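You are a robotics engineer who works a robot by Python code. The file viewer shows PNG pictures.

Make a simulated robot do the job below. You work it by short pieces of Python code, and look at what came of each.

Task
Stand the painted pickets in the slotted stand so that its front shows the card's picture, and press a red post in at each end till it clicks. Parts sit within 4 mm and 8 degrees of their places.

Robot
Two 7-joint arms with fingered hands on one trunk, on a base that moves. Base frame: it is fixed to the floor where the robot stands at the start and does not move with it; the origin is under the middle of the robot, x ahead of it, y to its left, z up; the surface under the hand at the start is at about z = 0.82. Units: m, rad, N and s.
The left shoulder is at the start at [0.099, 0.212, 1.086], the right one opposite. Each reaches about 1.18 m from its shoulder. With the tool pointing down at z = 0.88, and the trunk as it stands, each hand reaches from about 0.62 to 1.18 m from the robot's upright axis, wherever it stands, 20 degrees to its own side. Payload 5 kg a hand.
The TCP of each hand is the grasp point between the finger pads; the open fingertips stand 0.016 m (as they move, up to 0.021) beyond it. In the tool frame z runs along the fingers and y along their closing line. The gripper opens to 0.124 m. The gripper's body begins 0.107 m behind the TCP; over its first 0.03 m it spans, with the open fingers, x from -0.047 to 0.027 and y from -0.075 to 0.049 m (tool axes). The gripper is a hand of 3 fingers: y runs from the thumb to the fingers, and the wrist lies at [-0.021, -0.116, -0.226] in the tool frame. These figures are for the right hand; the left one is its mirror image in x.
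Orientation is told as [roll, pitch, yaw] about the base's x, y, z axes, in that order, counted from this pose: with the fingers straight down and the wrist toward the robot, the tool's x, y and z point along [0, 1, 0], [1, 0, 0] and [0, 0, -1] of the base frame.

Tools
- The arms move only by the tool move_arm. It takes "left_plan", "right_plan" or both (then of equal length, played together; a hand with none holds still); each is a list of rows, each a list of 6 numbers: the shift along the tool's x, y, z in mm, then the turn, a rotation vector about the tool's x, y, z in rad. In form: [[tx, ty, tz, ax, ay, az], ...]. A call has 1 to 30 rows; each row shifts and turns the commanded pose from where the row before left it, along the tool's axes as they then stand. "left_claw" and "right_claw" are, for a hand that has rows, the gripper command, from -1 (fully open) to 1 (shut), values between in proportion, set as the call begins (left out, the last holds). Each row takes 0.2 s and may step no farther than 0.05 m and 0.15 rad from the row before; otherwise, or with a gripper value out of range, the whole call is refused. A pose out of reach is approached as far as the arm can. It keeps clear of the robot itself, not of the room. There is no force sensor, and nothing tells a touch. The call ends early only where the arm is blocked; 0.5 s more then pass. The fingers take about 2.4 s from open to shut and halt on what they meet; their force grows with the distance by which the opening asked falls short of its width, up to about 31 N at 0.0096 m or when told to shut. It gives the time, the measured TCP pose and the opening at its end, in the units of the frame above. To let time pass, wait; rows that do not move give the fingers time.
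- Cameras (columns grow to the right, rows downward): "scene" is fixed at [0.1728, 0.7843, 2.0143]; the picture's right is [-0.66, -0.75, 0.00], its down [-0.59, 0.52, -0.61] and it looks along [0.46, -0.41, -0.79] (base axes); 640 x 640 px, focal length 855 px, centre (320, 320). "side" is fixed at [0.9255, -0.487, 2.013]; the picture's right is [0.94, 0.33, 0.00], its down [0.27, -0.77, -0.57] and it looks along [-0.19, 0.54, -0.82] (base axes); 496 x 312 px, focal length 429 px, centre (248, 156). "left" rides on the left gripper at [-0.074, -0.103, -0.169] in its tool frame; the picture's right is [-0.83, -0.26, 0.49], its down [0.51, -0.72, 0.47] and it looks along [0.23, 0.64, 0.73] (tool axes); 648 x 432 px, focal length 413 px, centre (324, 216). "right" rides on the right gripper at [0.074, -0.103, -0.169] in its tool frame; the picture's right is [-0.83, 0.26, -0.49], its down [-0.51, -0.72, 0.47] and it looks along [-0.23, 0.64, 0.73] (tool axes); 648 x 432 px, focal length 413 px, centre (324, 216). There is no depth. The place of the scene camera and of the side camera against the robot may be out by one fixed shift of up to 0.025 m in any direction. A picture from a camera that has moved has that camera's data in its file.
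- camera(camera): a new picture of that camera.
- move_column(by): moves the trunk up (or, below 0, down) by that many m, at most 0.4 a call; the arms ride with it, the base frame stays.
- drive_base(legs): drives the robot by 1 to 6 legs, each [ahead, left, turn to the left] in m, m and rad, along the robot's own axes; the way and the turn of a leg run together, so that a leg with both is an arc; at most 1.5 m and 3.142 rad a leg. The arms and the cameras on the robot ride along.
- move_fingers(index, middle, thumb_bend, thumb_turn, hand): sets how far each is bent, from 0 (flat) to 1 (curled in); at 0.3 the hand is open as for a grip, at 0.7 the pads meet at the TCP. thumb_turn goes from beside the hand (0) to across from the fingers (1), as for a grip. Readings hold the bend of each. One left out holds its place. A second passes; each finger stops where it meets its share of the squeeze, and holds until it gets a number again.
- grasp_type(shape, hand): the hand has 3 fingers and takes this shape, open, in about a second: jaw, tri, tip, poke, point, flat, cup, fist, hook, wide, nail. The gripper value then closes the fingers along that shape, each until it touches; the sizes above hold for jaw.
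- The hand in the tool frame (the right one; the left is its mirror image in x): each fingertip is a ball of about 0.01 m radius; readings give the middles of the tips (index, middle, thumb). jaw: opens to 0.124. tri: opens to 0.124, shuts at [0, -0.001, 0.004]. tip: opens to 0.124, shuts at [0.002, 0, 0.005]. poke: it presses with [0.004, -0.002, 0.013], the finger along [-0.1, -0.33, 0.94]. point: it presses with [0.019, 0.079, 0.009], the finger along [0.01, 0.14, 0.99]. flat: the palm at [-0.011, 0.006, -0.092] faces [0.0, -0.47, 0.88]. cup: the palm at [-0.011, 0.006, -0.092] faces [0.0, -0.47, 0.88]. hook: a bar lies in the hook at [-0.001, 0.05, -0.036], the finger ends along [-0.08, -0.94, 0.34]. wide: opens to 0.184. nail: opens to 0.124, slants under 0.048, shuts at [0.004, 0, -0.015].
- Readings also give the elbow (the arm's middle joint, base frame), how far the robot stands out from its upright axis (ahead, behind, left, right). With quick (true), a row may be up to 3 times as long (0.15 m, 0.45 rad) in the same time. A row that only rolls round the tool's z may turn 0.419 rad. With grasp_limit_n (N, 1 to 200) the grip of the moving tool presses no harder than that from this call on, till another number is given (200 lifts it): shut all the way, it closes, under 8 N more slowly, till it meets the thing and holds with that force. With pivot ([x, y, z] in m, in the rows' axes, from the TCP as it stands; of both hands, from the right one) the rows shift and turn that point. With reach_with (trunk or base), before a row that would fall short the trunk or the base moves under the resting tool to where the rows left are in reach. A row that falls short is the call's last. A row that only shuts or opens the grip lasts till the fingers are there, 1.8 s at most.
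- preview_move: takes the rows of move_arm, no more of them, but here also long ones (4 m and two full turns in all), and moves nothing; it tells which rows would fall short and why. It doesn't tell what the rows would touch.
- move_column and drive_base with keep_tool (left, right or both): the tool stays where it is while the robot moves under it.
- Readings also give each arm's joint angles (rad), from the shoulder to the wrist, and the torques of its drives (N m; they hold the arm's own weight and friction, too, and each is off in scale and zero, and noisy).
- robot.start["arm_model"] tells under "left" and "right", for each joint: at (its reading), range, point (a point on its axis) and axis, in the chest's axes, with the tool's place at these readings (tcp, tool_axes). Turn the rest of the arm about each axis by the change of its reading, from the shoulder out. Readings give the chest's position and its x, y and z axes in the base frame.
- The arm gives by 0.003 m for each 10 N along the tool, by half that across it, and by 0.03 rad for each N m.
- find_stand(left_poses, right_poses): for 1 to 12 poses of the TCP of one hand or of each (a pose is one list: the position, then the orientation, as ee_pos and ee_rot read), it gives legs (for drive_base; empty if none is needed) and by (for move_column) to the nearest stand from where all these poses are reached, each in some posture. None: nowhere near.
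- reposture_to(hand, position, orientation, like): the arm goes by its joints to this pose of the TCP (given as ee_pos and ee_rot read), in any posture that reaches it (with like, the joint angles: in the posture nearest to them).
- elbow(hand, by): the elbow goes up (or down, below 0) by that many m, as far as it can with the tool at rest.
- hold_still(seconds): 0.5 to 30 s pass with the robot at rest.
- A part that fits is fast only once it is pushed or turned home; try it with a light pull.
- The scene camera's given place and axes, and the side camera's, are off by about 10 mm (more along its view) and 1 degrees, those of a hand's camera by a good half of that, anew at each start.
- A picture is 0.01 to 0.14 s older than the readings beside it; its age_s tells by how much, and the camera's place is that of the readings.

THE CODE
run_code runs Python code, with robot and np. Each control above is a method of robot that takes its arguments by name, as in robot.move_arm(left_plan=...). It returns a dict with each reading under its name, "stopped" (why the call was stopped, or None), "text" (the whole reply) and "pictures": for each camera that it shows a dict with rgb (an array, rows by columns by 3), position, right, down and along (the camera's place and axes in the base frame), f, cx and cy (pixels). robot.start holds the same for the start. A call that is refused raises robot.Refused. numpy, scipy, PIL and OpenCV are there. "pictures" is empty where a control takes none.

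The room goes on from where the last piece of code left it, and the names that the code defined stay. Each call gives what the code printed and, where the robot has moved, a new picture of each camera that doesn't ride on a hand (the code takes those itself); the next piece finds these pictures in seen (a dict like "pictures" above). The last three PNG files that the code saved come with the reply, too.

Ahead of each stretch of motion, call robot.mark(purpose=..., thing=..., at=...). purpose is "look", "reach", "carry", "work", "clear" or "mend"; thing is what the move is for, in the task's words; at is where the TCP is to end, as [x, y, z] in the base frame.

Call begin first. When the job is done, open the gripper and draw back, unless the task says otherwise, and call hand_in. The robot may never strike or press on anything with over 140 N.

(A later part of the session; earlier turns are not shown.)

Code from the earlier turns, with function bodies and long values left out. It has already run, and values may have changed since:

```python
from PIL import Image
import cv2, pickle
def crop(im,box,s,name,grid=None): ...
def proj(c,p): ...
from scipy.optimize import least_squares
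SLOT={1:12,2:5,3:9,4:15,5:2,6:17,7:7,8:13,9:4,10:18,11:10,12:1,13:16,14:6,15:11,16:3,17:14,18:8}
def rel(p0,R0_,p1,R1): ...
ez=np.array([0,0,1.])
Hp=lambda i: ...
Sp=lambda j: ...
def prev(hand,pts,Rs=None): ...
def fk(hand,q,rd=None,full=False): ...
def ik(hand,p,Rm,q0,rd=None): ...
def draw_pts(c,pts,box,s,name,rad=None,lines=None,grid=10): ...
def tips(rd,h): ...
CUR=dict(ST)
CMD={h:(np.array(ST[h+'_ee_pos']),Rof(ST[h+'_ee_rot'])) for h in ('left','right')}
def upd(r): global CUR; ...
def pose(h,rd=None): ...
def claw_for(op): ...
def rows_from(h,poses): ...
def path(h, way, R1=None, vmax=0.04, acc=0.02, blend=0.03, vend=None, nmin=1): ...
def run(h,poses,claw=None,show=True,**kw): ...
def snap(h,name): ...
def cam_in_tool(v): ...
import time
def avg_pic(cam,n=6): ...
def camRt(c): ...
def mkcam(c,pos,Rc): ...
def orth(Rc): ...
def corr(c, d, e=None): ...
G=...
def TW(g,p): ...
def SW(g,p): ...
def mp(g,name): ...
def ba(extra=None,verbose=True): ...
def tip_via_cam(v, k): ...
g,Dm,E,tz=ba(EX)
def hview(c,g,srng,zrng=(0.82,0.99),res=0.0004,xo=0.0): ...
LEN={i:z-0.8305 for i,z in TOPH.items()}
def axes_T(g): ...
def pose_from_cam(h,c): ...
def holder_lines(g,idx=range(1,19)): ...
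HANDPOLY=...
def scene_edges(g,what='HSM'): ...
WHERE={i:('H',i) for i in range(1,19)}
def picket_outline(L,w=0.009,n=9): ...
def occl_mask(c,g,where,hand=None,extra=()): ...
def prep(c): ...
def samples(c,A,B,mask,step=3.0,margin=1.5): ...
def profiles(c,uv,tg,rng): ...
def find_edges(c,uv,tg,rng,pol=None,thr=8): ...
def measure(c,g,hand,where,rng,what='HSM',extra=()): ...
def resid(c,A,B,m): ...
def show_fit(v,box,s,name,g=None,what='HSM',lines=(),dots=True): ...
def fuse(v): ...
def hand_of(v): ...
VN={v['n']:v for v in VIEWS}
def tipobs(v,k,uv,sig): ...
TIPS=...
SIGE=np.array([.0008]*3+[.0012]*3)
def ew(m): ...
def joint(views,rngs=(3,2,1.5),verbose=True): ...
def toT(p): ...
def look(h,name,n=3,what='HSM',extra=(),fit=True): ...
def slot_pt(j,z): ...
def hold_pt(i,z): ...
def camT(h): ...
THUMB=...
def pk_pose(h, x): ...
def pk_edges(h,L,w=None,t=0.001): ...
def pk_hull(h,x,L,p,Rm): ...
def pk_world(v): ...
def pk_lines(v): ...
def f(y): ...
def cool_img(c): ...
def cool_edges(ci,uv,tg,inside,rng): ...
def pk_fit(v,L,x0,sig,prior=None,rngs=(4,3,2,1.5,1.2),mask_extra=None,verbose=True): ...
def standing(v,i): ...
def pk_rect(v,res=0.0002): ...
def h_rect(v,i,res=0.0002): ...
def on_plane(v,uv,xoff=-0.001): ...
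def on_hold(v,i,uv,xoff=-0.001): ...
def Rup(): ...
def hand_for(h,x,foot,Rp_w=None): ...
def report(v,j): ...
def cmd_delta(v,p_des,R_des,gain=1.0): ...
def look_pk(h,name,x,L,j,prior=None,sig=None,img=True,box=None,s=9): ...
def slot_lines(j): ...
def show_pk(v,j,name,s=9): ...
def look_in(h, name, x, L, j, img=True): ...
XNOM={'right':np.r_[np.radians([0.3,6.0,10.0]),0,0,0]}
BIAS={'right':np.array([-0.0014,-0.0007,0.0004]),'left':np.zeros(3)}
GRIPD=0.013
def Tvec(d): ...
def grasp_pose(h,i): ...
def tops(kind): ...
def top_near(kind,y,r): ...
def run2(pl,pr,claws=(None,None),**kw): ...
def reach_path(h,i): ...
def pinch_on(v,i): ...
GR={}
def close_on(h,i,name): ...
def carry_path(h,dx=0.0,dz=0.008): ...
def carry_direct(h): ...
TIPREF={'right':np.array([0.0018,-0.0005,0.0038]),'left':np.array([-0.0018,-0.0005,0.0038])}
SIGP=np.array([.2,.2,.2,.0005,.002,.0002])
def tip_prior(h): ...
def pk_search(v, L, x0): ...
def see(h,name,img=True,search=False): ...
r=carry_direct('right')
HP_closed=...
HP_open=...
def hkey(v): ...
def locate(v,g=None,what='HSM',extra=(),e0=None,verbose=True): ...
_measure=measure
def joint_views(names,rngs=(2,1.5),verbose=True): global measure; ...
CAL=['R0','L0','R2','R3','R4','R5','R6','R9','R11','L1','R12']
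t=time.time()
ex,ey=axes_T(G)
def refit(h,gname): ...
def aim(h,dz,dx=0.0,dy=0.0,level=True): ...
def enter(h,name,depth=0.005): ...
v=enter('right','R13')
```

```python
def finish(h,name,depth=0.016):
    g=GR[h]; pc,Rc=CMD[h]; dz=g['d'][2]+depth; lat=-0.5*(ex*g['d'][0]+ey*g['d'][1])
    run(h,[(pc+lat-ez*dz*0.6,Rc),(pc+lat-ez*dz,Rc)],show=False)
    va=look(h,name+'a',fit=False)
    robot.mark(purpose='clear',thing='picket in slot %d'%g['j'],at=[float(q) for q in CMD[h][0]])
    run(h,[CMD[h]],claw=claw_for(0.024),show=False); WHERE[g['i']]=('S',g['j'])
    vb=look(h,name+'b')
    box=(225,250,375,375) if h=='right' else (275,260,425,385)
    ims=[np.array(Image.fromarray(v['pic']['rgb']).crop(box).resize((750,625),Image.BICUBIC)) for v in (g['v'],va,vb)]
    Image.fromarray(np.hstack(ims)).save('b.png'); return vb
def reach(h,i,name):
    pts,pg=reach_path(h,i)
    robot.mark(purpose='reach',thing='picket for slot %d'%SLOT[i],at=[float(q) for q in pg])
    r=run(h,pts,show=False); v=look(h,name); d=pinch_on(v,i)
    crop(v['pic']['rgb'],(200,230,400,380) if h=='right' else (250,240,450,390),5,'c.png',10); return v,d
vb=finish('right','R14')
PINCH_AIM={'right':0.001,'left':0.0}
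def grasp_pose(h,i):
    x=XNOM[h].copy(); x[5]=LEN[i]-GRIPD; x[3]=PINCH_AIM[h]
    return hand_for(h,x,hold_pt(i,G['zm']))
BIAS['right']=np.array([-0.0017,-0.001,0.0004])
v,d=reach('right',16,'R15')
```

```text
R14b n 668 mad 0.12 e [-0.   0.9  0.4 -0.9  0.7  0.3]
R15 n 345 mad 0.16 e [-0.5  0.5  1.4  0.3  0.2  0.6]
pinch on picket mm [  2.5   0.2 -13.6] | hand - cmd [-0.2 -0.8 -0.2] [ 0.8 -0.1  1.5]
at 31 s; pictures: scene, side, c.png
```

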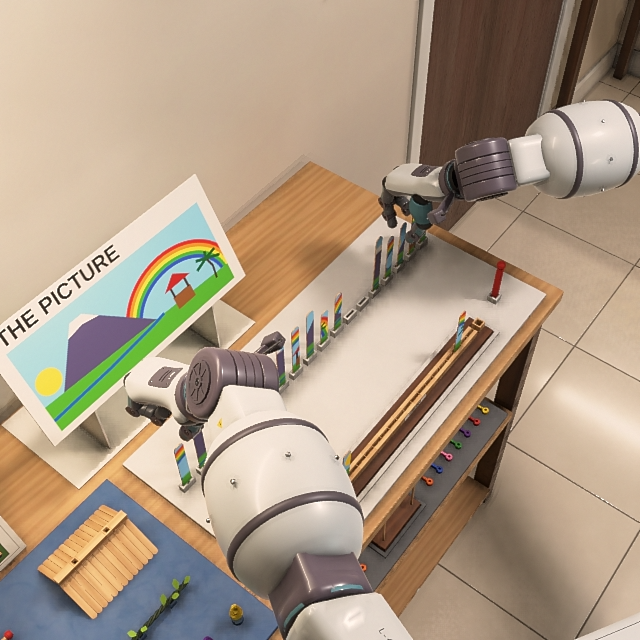

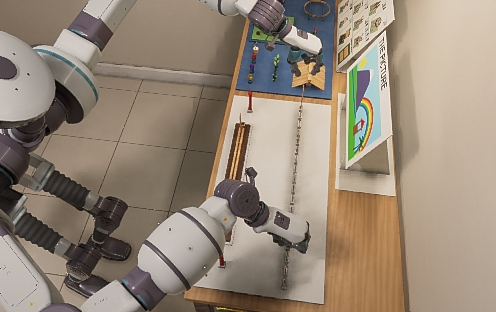

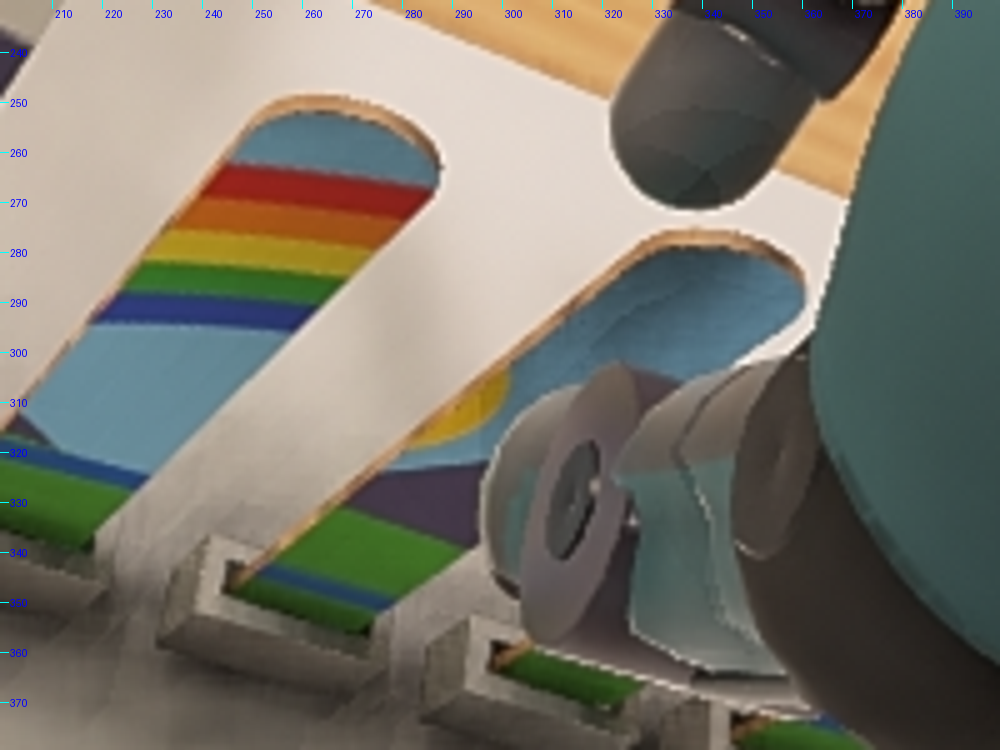

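View /workdir/runs/start0/b.png

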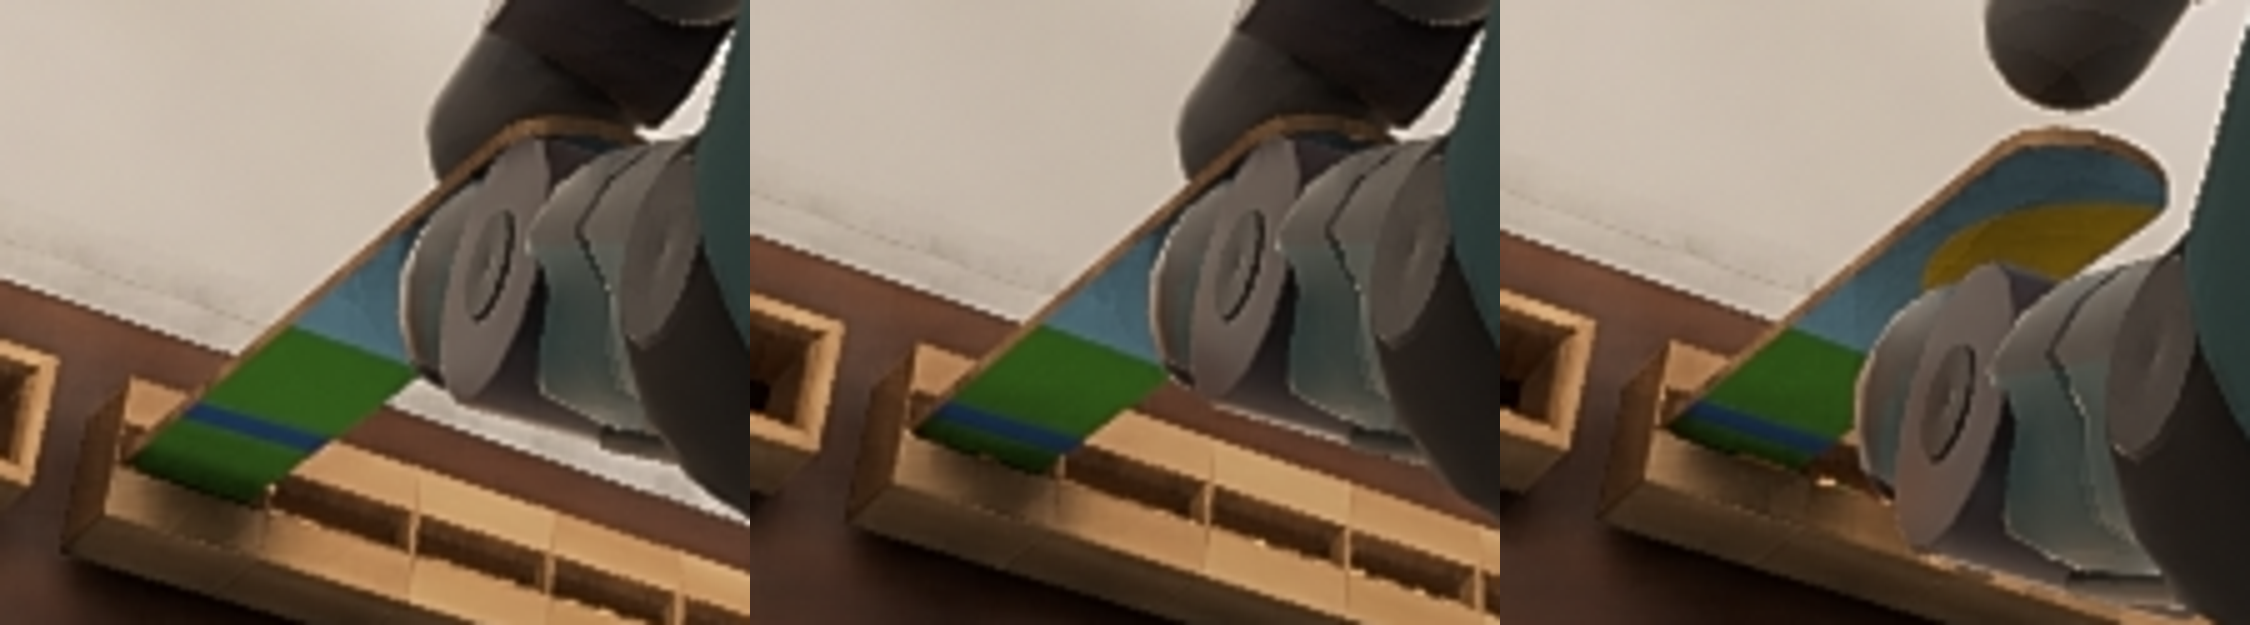

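```python
vg=close_on('right',16,'R16')
r=carry_direct('right'); print(r['right_fingertips'])
v=see('right','R17',search=True)
show_fit(v,(100,100,648,432),3,'c.png')
```

```text
opening 0.0 [[0.0038, 0.0058, 0.0054], [-0.0118, -0.0043, -0.0595], [-0.0003, -0.0115, 0.0027]]
R16 n 356 mad 0.16 e [-0.3  0.3  0.9  0.4  0.2  0.5]
pinch on picket mm [  2.5   0.3 -13. ] | hand - cmd [-0.2 -0.8  0.4] [ 0.8 -0.2  1.6]
right t 36.5 rows 17 stopped None pos [0.6125 0.3319 0.9727] err mm [-1.9 -1.2  1.1] rot err [ 0.0011 -0.0003  0.0013] open 0.0
[[0.0038, 0.0058, 0.0054], [-0.0124, -0.004, -0.0708], [-0.0003, -0.0115, 0.0027]]
picket: turn deg [ 0.87  6.48 11.39] pinch mm [  2.47   1.51 103.12] {'far_f': (44, 0.07), 'foot': (11, 0.12), 'near_f': (57, 0.07)} mad 0.14
R17 n 964 mad 0.13 e [0.6 0.5 0.6 0.4 1.  0.3]
foot - slot mm [-2.85 -1.83  8.01] lean deg [0.54 0.32 1.46] | hand - cmd mm [-1.6 -2.5  0.4] [ 0.5 -2.   0.8]
at 37 s; pictures: scene, side, a.png, c.png
```

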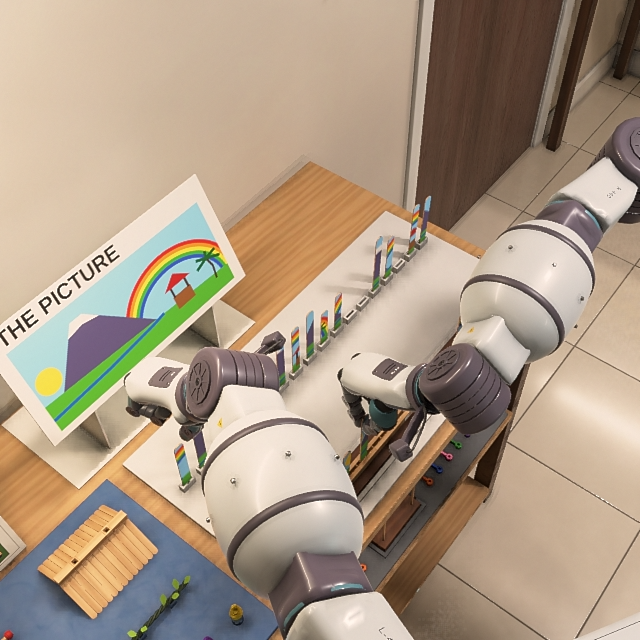

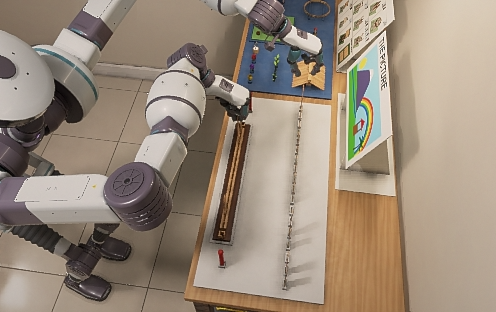

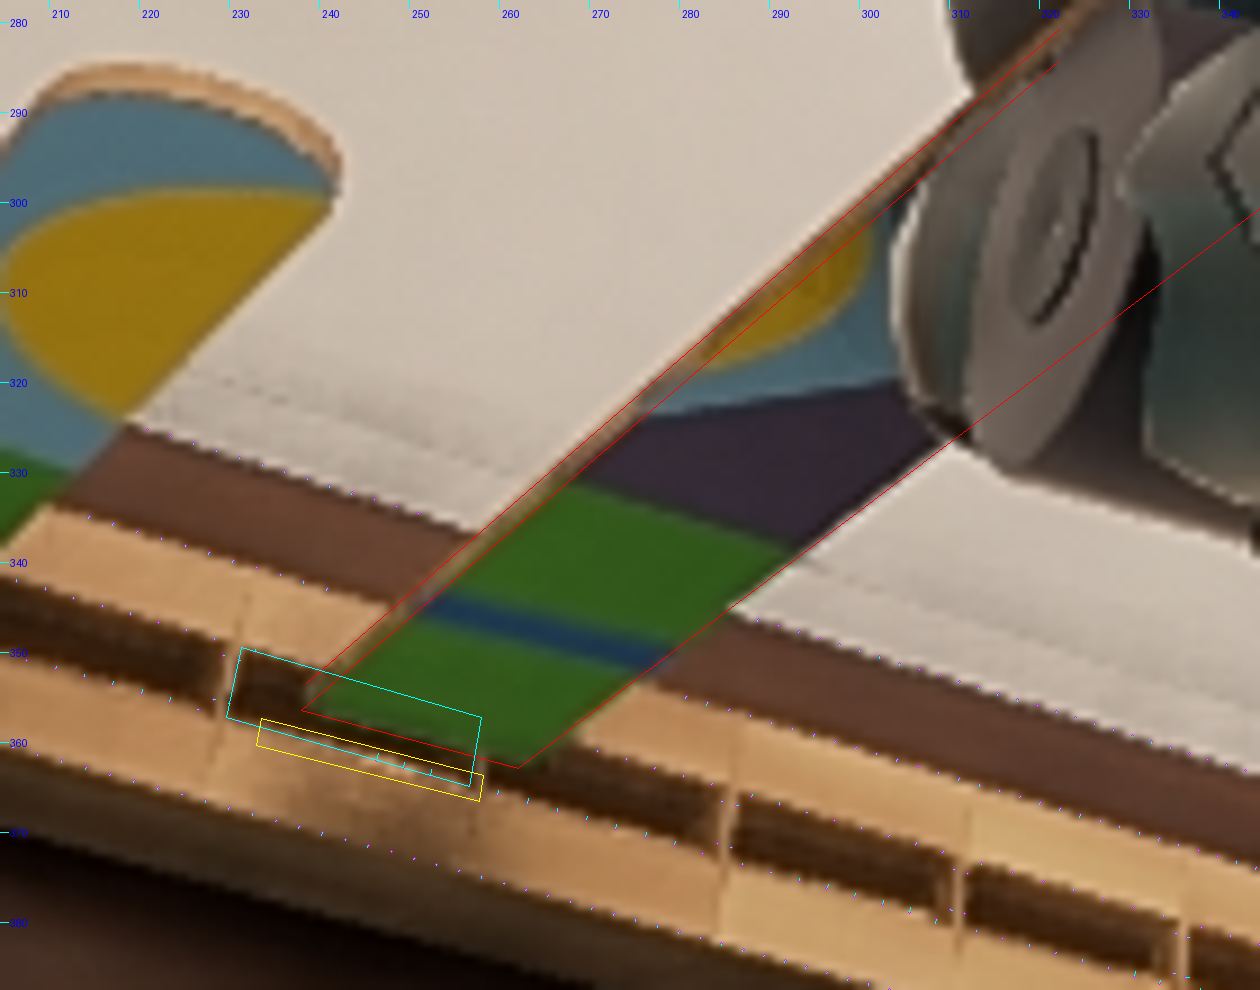

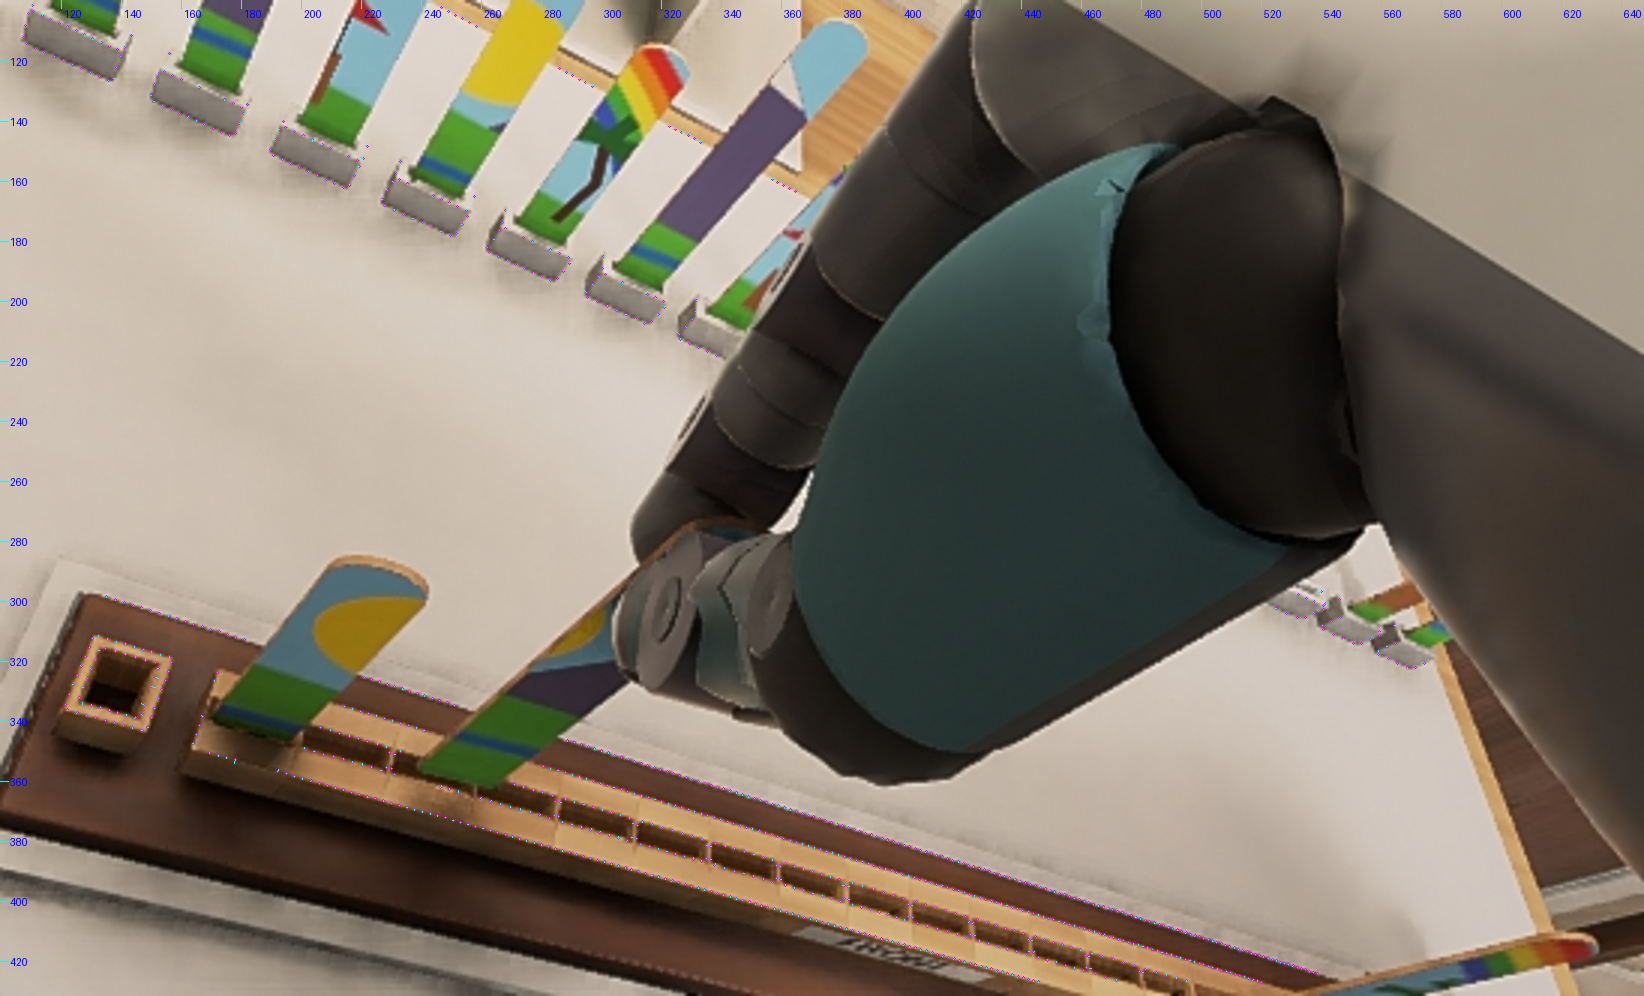

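```python
def close_on(h,i,name):
    r=run(h,[CMD[h]],claw=1.0,grasp_limit_n=12,show=False); print('opening',r[h+'_opening'],r[h+'_fingertips'])
    v=look(h,name); d=pinch_on(v,i)
    x=XNOM[h].copy(); x[3]=tip_prior(h); x[4]=d[1]+(0.001 if h=='right' else 0); x[5]=d[2]+0.0006
    GR[h]=dict(i=i,j=SLOT[i],x=x,prior=x.copy(),L=LEN[i]); return v
XNOM['right']=np.r_[np.radians([0.8,6.0,10.7]),0,0,0]; PINCH_AIM['right']=0.002
def settle(h,name,dz=0.003):
    g=GR[h]; level=np.abs(g['a'][:2]).max()>1.5 or abs(g['a'][2])>2.0
    p1,R1=aim(h,dz,level=level)
    run(h,path(h,[p1],R1,vmax=0.012,acc=0.005,vend=0.002,nmin=2),show=False); return see(h,name)
def enter(h,name,depth=0.005):
    g=GR[h]; z=g['d'][2]; z1=max(0.002,z-0.003); p1,R1=aim(h,z1,level=False); p2=p1-ez*(z1+depth)
    run(h,[(p1,R1),(p1*0.6+p2*0.4,R1),(p2,R1)],show=False); v0=g['v']
    v,x2,d,a=look_in(h,name,g['x'],g['L'],g['j']); g['v']=v; g['d']=d; g['a']=a; g['x2']=x2
    s=slip(v0,v,g); print('change in the hand deg',np.degrees(x2[:3]-g['x'][:3]).round(2),'slip px',np.round(s,2)); g['slip']=s; return v
def slip(v0,v1,g):
    # shift of the paint's pattern along the picket between two pictures
    h=v0['hand']; c=camT(h); o,Rp=pk_pose(h,g['x']); U,Wv=np.meshgrid(np.linspace(-.006,.006,13),np.arange(0.016,g['L'],0.00025))
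    uv=proj(c,o+np.stack([np.full_like(U,-.001),U,Wv],-1)@Rp.T).astype(np.float32)
    mask=np.zeros((432,648),np.uint8); cv2.fillPoly(mask,[THUMB[h].astype(np.int32)],1); mask=cv2.dilate(mask,np.ones((9,9),np.uint8))
    ok=cv2.remap(mask,uv[...,0],uv[...,1],cv2.INTER_NEAREST)==0
    def ch(v):
        a=cv2.remap(v['pic']['rgb'].astype(np.float32),uv[...,0],uv[...,1],cv2.INTER_CUBIC)+5; return a/a.sum(2,keepdims=True)
    a,b=ch(v0),ch(v1); ks=np.arange(-24,25); er=[]
    for k in ks:
        m=ok&np.roll(ok,-k,0); m[:24]=False; m[-24:]=False; er.append(np.abs(a-np.roll(b,-k,0))[m].mean())
    return ks[int(np.argmin(er))]*0.25
def finish(h,name,depth=0.016):
    g=GR[h]; pc,Rc=CMD[h]; dz=g['d'][2]+depth; lat=-0.5*(ex*g['d'][0]+ey*g['d'][1])
    run(h,[(pc+lat-ez*dz*0.6,Rc),(pc+lat-ez*dz,Rc)],show=False)
    va=look(h,name+'a',fit=False); print('slip on seating mm',slip(g['v'],va,g))
    robot.mark(purpose='clear',thing='picket in slot %d'%g['j'],at=[float(q) for q in CMD[h][0]])
    run(h,[CMD[h]],claw=claw_for(0.024),show=False); WHERE[g['i']]=('S',g['j'])
    vb=look(h,name+'b')
    box=(215,250,375,385) if h=='right' else (275,260,435,395)
    ims=[np.array(Image.fromarray(v['pic']['rgb']).crop(box).resize((560,472),Image.BICUBIC)) for v in (g['v'],va,vb)]
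    Image.fromarray(np.hstack(ims)).save('b.png'); return vb
v=settle('right','R18')
if np.abs(GR['right']['d'][:2]).max()<0.0015: v=enter('right','R19')
```

```text
picket: turn deg [ 0.87  6.38 11.23] pinch mm [  2.44   1.66 103.13] {'far_f': (44, 0.01), 'foot': (10, 0.01), 'near_f': (58, 0.02)} mad 0.11
R18 n 972 mad 0.13 e [ 0.7  0.9 -0.7 -0.4  1.1  0.4]
foot - slot mm [-0.52 -0.44  3.5 ] lean deg [0.49 0.37 1.27] | hand - cmd mm [-2.  -2.7  0.9] [-0.9  0.5  0.2]
R19 n 985 mad 0.12 e [ 0.1 -0.4 -0.3 -0.2  0.1 -0.1]
picket: turn deg [ 0.85  6.82 11.07] pinch mm [  2.45   1.77 103.13] {'far_f': (35, 0.06), 'near_f': (49, 0.01)} mad 0.12
foot - slot mm [-0.24  0.34 -5.88] lean deg [0.54 0.77 1.11] | hand - cmd mm [-1.5 -2.3 -0. ] [-0.3 -0.3  0.2]
change in the hand deg [-0.02  0.44 -0.17] slip px -0.75
at 38 s; pictures: scene, side, a.png
```

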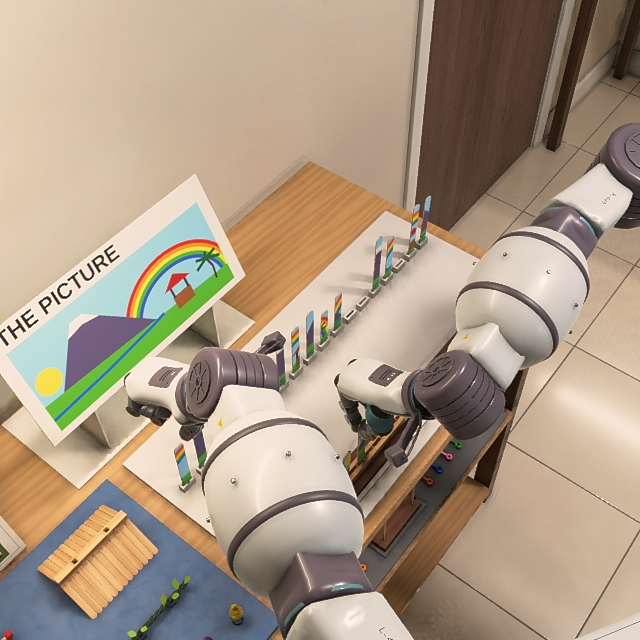

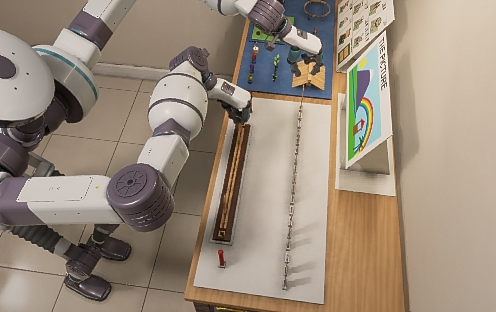

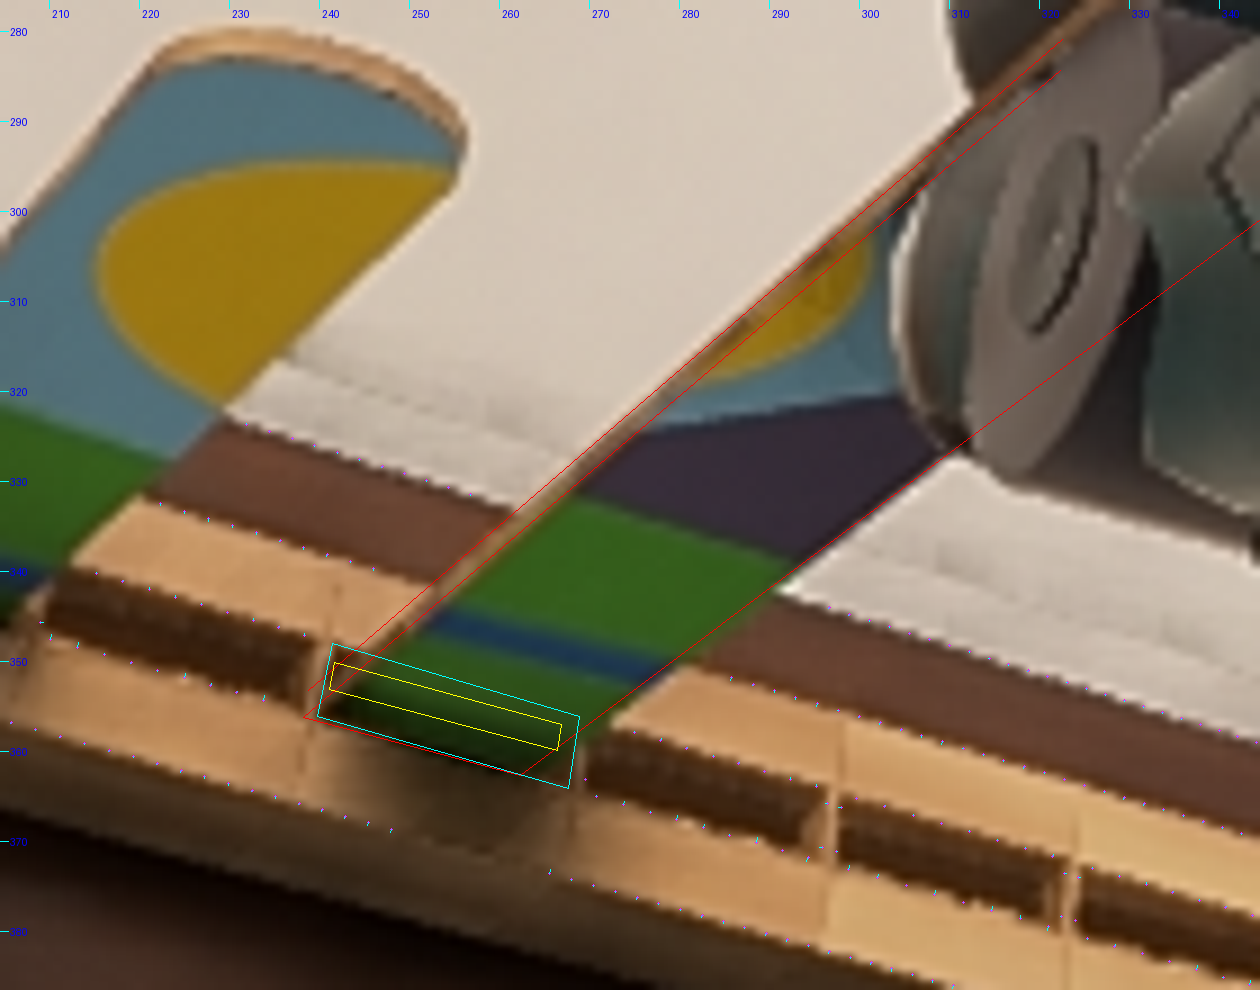

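```python
vb=finish('right','R20')
WOFF=0.0025; DEPTH=0.0175
def close_on(h,i,name):
    r=run(h,[CMD[h]],claw=1.0,grasp_limit_n=12,show=False); print('opening',r[h+'_opening'],r[h+'_fingertips'])
    v=look(h,name); d=pinch_on(v,i)
    x=XNOM[h].copy(); x[3]=tip_prior(h); x[4]=d[1]+(0.001 if h=='right' else 0); x[5]=d[2]+WOFF
    GR[h]=dict(i=i,j=SLOT[i],x=x,prior=x.copy(),L=LEN[i]+WOFF); return v
XNOM['right']=np.r_[np.radians([0.5,5.6,10.7]),0,0,0]
BIAS['right']=np.array([-0.0015,-0.0013,0.0004])
def pick_ok(h,d): return abs(d[0]-PINCH_AIM[h])<0.0025 and abs(d[1])<0.003
def carry_direct(h,dz=0.006):
    g=GR[h]; way,bl,p1,Rm=carry_path(h,dz=dz)
    pe,_=hand_for(h,g['x'],slot_pt(g['j'],G['zr']-DEPTH))
    robot.mark(purpose='carry',thing='picket for slot %d'%g['j'],at=[float(q) for q in pe])
    c=p1+ex*0.04+ez*0.01
    pts=path(h,way+[c,p1],Rm,vmax=0.04,acc=0.011,blend=bl+[0.03],vend=0.003)
    r=run(h,pts,show=False); WHERE[g['i']]=('hand',0); return r
v,d=reach('right',14,'R21')
if pick_ok('right',d):
    close_on('right',14,'R22'); carry_direct('right'); v=see('right','R23',search=True)
```

```text
slip on seating mm -0.5
R20b n 770 mad 0.12 e [ 0.8  0.2 -0.  -0.1  0.3  0.6]
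R21 n 446 mad 0.14 e [-0.4 -0.  -0.2  0.7 -0.4  0.3]
pinch on picket mm [  2.8  -0.6 -13.4] | hand - cmd [-0.7 -1.9  0. ] [ 1.8  0.4 -2.6]
opening 0.0001 [[0.0045, 0.0046, 0.0049], [-0.0124, -0.0053, -0.0601], [0.0, -0.012, 0.0037]]
R22 n 439 mad 0.13 e [-0.8  0.1 -0.2  0.6 -0.6 -0. ]
pinch on picket mm [  2.6   0.  -13.5] | hand - cmd [-0.9 -1.3 -0.1] [ 1.7  0.6 -2.2]
picket: turn deg [ 0.22  5.96 12.7 ] pinch mm [  3.64   1.44 131.48] {'far_f': (42, 0.05), 'foot': (10, 0.01), 'near_f': (47, 0.03)} mad 0.11
R23 n 996 mad 0.19 e [1.2 0.1 0.6 0.5 0.2 0.8]
foot - slot mm [ 0.11 -0.54  6.23] lean deg [-0.24  0.25  1.84] | hand - cmd mm [-0.5 -0.7  0.6] [ 2.2 -2.2 -2.4]
at 49 s; pictures: scene, side, b.png, c.png, a.png
```

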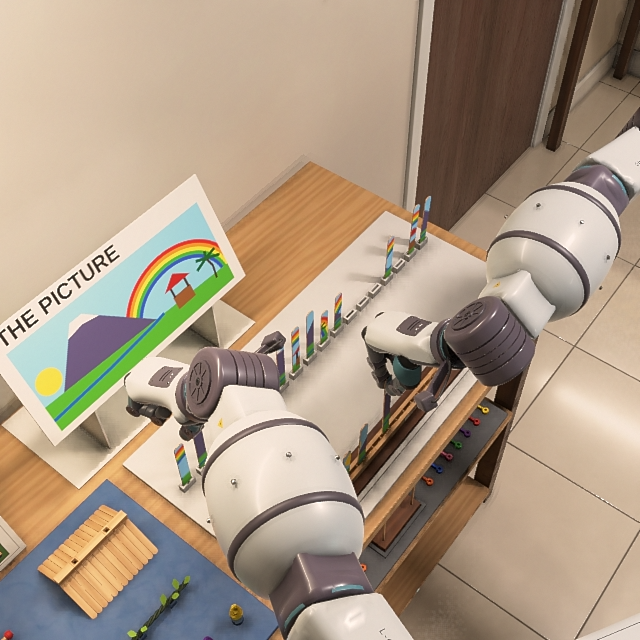

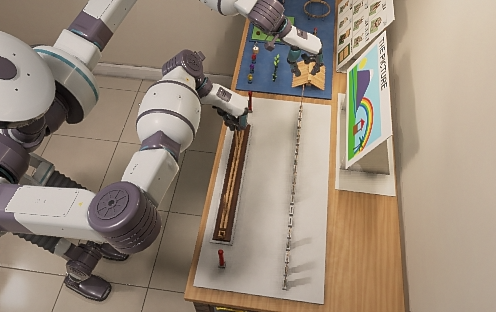

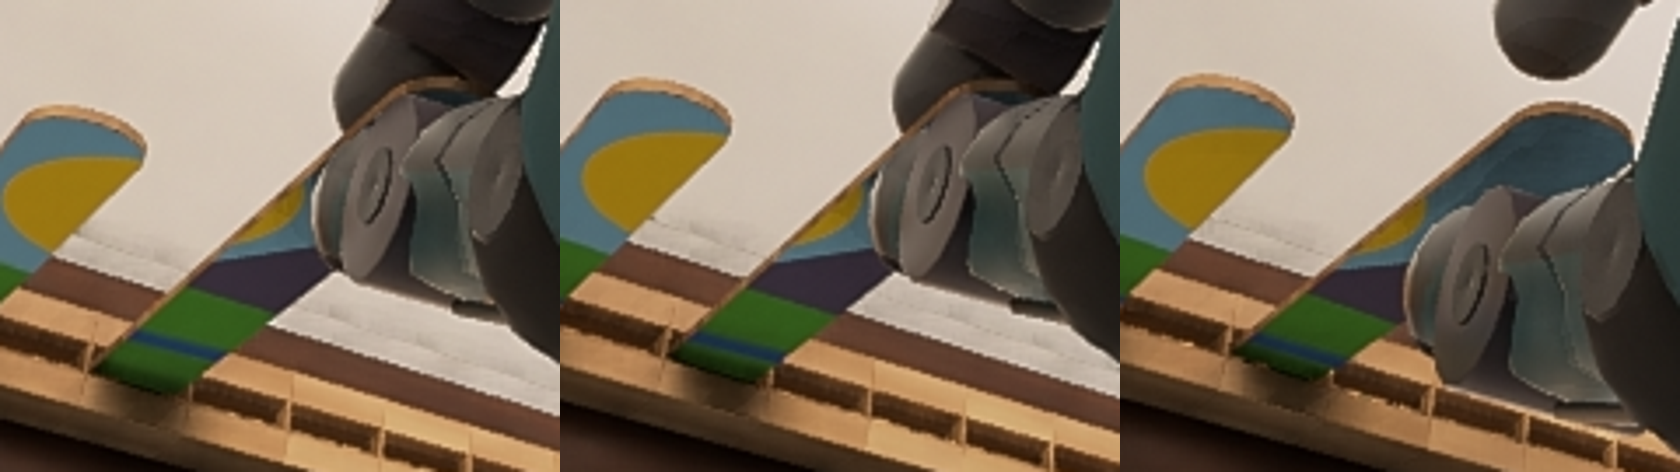

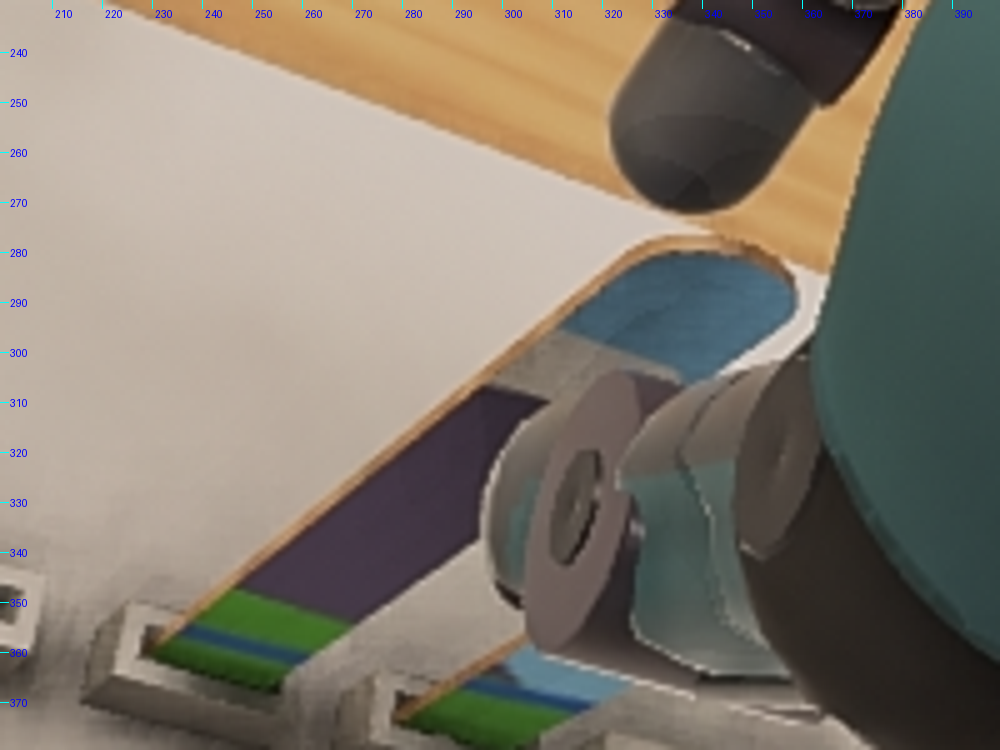

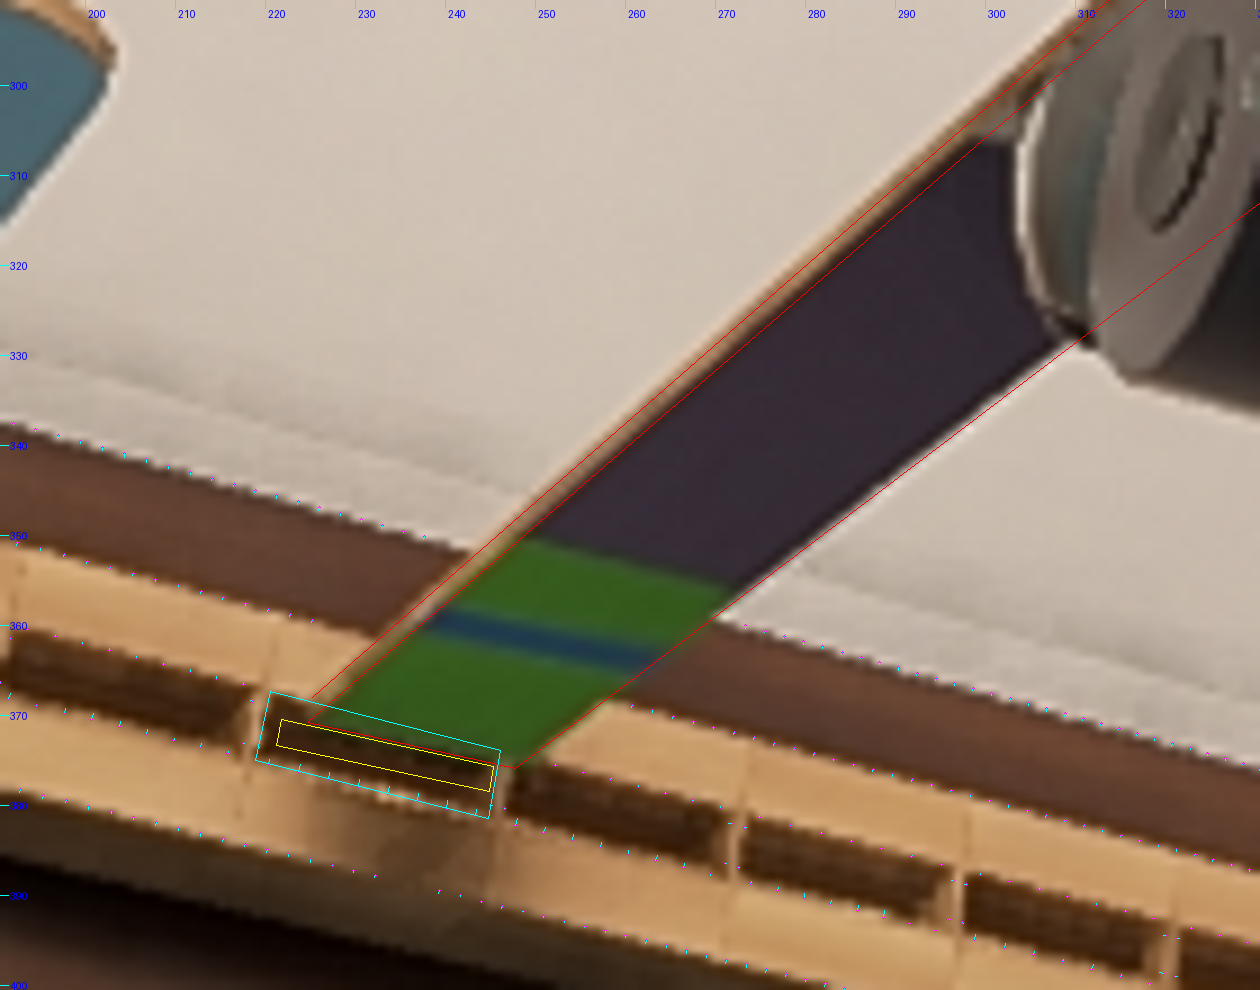

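```python
cnt=[24]
def nm(h):
    cnt[0]+=1; return h[0].upper()+str(cnt[0])
def entered(h):
    g=GR[h]; return g['d'][2]<-0.003 and abs(g['slip'])<=1.75 and np.abs(g['d'][:2]).max()<0.0016
def place(h):
    g=GR[h]
    if np.abs(g['d'][:2]).max()>0.0022 or g['d'][2]>0.009 or np.abs(g['a'][:2]).max()>2 or abs(g['a'][2])>3: settle(h,nm(h))
    if np.abs(g['d'][:2]).max()>0.0022: print('NOT CENTRED'); return False
    enter(h,nm(h))
    if not entered(h): print('CHECK ENTRY'); return False
    finish(h,nm(h),DEPTH); return True
def fetch(h,i,carry=None):
    v,d=reach(h,i,nm(h))
    if not pick_ok(h,d): print('CHECK PICK'); return False
    close_on(h,i,nm(h)); (carry or carry_direct)(h); see(h,nm(h),search=True); return True
if place('right'): fetch('right',18)
```

```text
R25 n 1028 mad 0.18 e [ 0.6  0.3  0.6 -0.5 -0.   0. ]
picket: turn deg [ 0.58  5.44 12.68] pinch mm [  3.65   1.47 131.48] {'far_f': (32, 0.06), 'near_f': (37, 0.02)} mad 0.14
foot - slot mm [ 0.12  0.08 -6.18] lean deg [ 0.03 -0.11  1.84] | hand - cmd mm [-1.1 -1.2 -0.5] [ 0.9  0.9 -2.4]
change in the hand deg [ 0.36 -0.52 -0.02] slip px 3.5
CHECK ENTRY
at 50 s; pictures: scene, side, a.png
```

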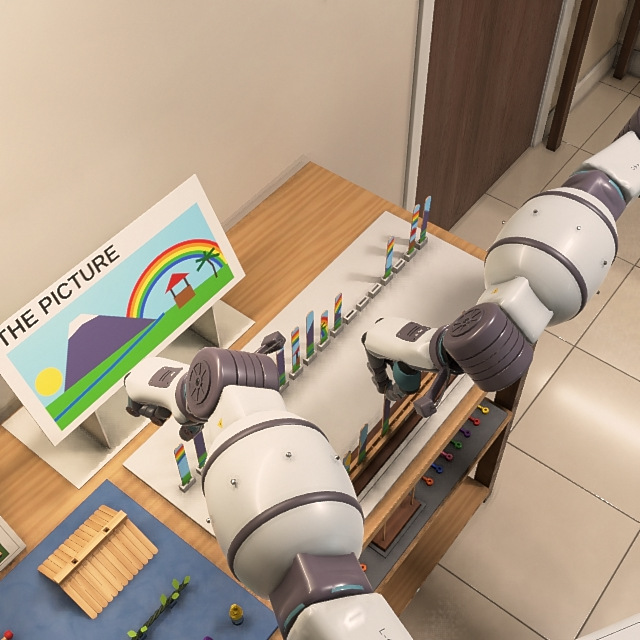

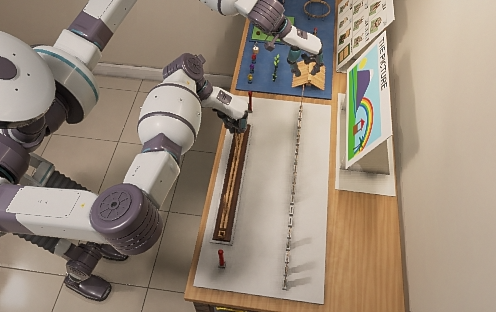

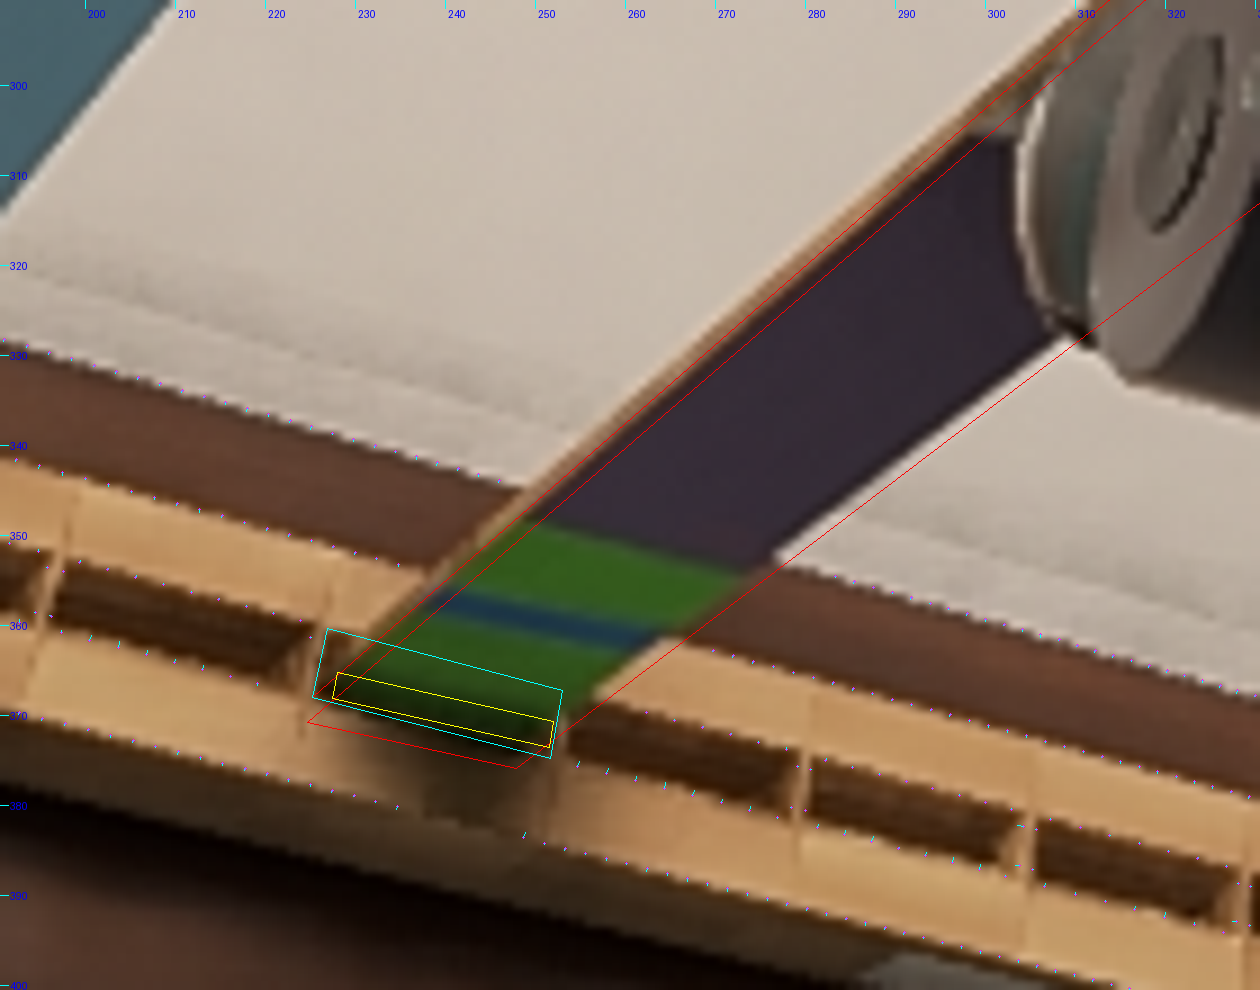

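```python
def slip(v0,v1,g):
    # shift (mm) of the picket's top end along the picket between two pictures
    h=v0['hand']; c=camT(h); o,Rp=pk_pose(h,g['x']); s=1 if h=='right' else -1
    U,Wv=np.meshgrid(s*np.linspace(0.0,.005,9),g['L']+np.arange(-0.006,0.0101,0.00025))
    uv=proj(c,o+np.stack([np.full_like(U,0.001),U,Wv],-1)@Rp.T).astype(np.float32)
    def ch(v):
        a=cv2.remap(v['pic']['rgb'].astype(np.float32),uv[...,0],uv[...,1],cv2.INTER_CUBIC); w=np.clip(a[...,0]-a[...,2]-0.25*a[...,0],0,None).mean(1); w=np.where(w>0.3*w.max(),w,0)
        return (w*Wv[:,0]).sum()/max(w.sum(),1e-6)
    return round(float((ch(v1)-ch(v0))*1000),2)
print(slip(VN['R23'],VN['R25'],GR['right']))
def entered(h):
    g=GR[h]; return g['d'][2]<-0.003 and abs(g['slip'])<=1.2 and np.abs(g['d'][:2]).max()<0.0016
finish('right',nm('right'),DEPTH); fetch('right',18)
```

```text
-0.2
slip on seating mm 0.29
R26b n 904 mad 0.17 e [ 0.8  0.8  0.1  0.1 -0.6  0.1]
R27 n 328 mad 0.13 e [-0.2  0.7 -0.1 -0.1  0.1  0.7]
pinch on picket mm [  2.4  -0.2 -13.7] | hand - cmd [-1.1 -1.5 -0.3] [ 1.3  0.3 -1.3]
opening 0.0001 [[0.0042, 0.0065, 0.0066], [-0.0135, -0.0037, -0.0584], [0.0006, -0.012, 0.0043]]
R28 n 327 mad 0.14 e [-0.2 -0.7 -0.4  0.6 -0.   1. ]
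pinch on picket mm [  2.3   0.  -13.1] | hand - cmd [-1.2 -1.3  0.3] [ 0.4 -0.1 -2.5]
picket: turn deg [ 0.82  5.44 13.  ] pinch mm [  2.52   1.65 110.86] {'far_f': (40, 0.04), 'foot': (10, -0.0), 'near_f': (44, 0.06)} mad 0.11
R29 n 1034 mad 0.19 e [ 0.8  0.4 -0.5  1.8 -0.2  1.2]
foot - slot mm [ 0.32 -1.27  5.36] lean deg [ 0.28 -0.25  2.19] | hand - cmd mm [-1.4 -2.4 -0.2] [ 1.8 -1.  -2.1]
at 61 s; pictures: scene, side, b.png, c.png, a.png
```

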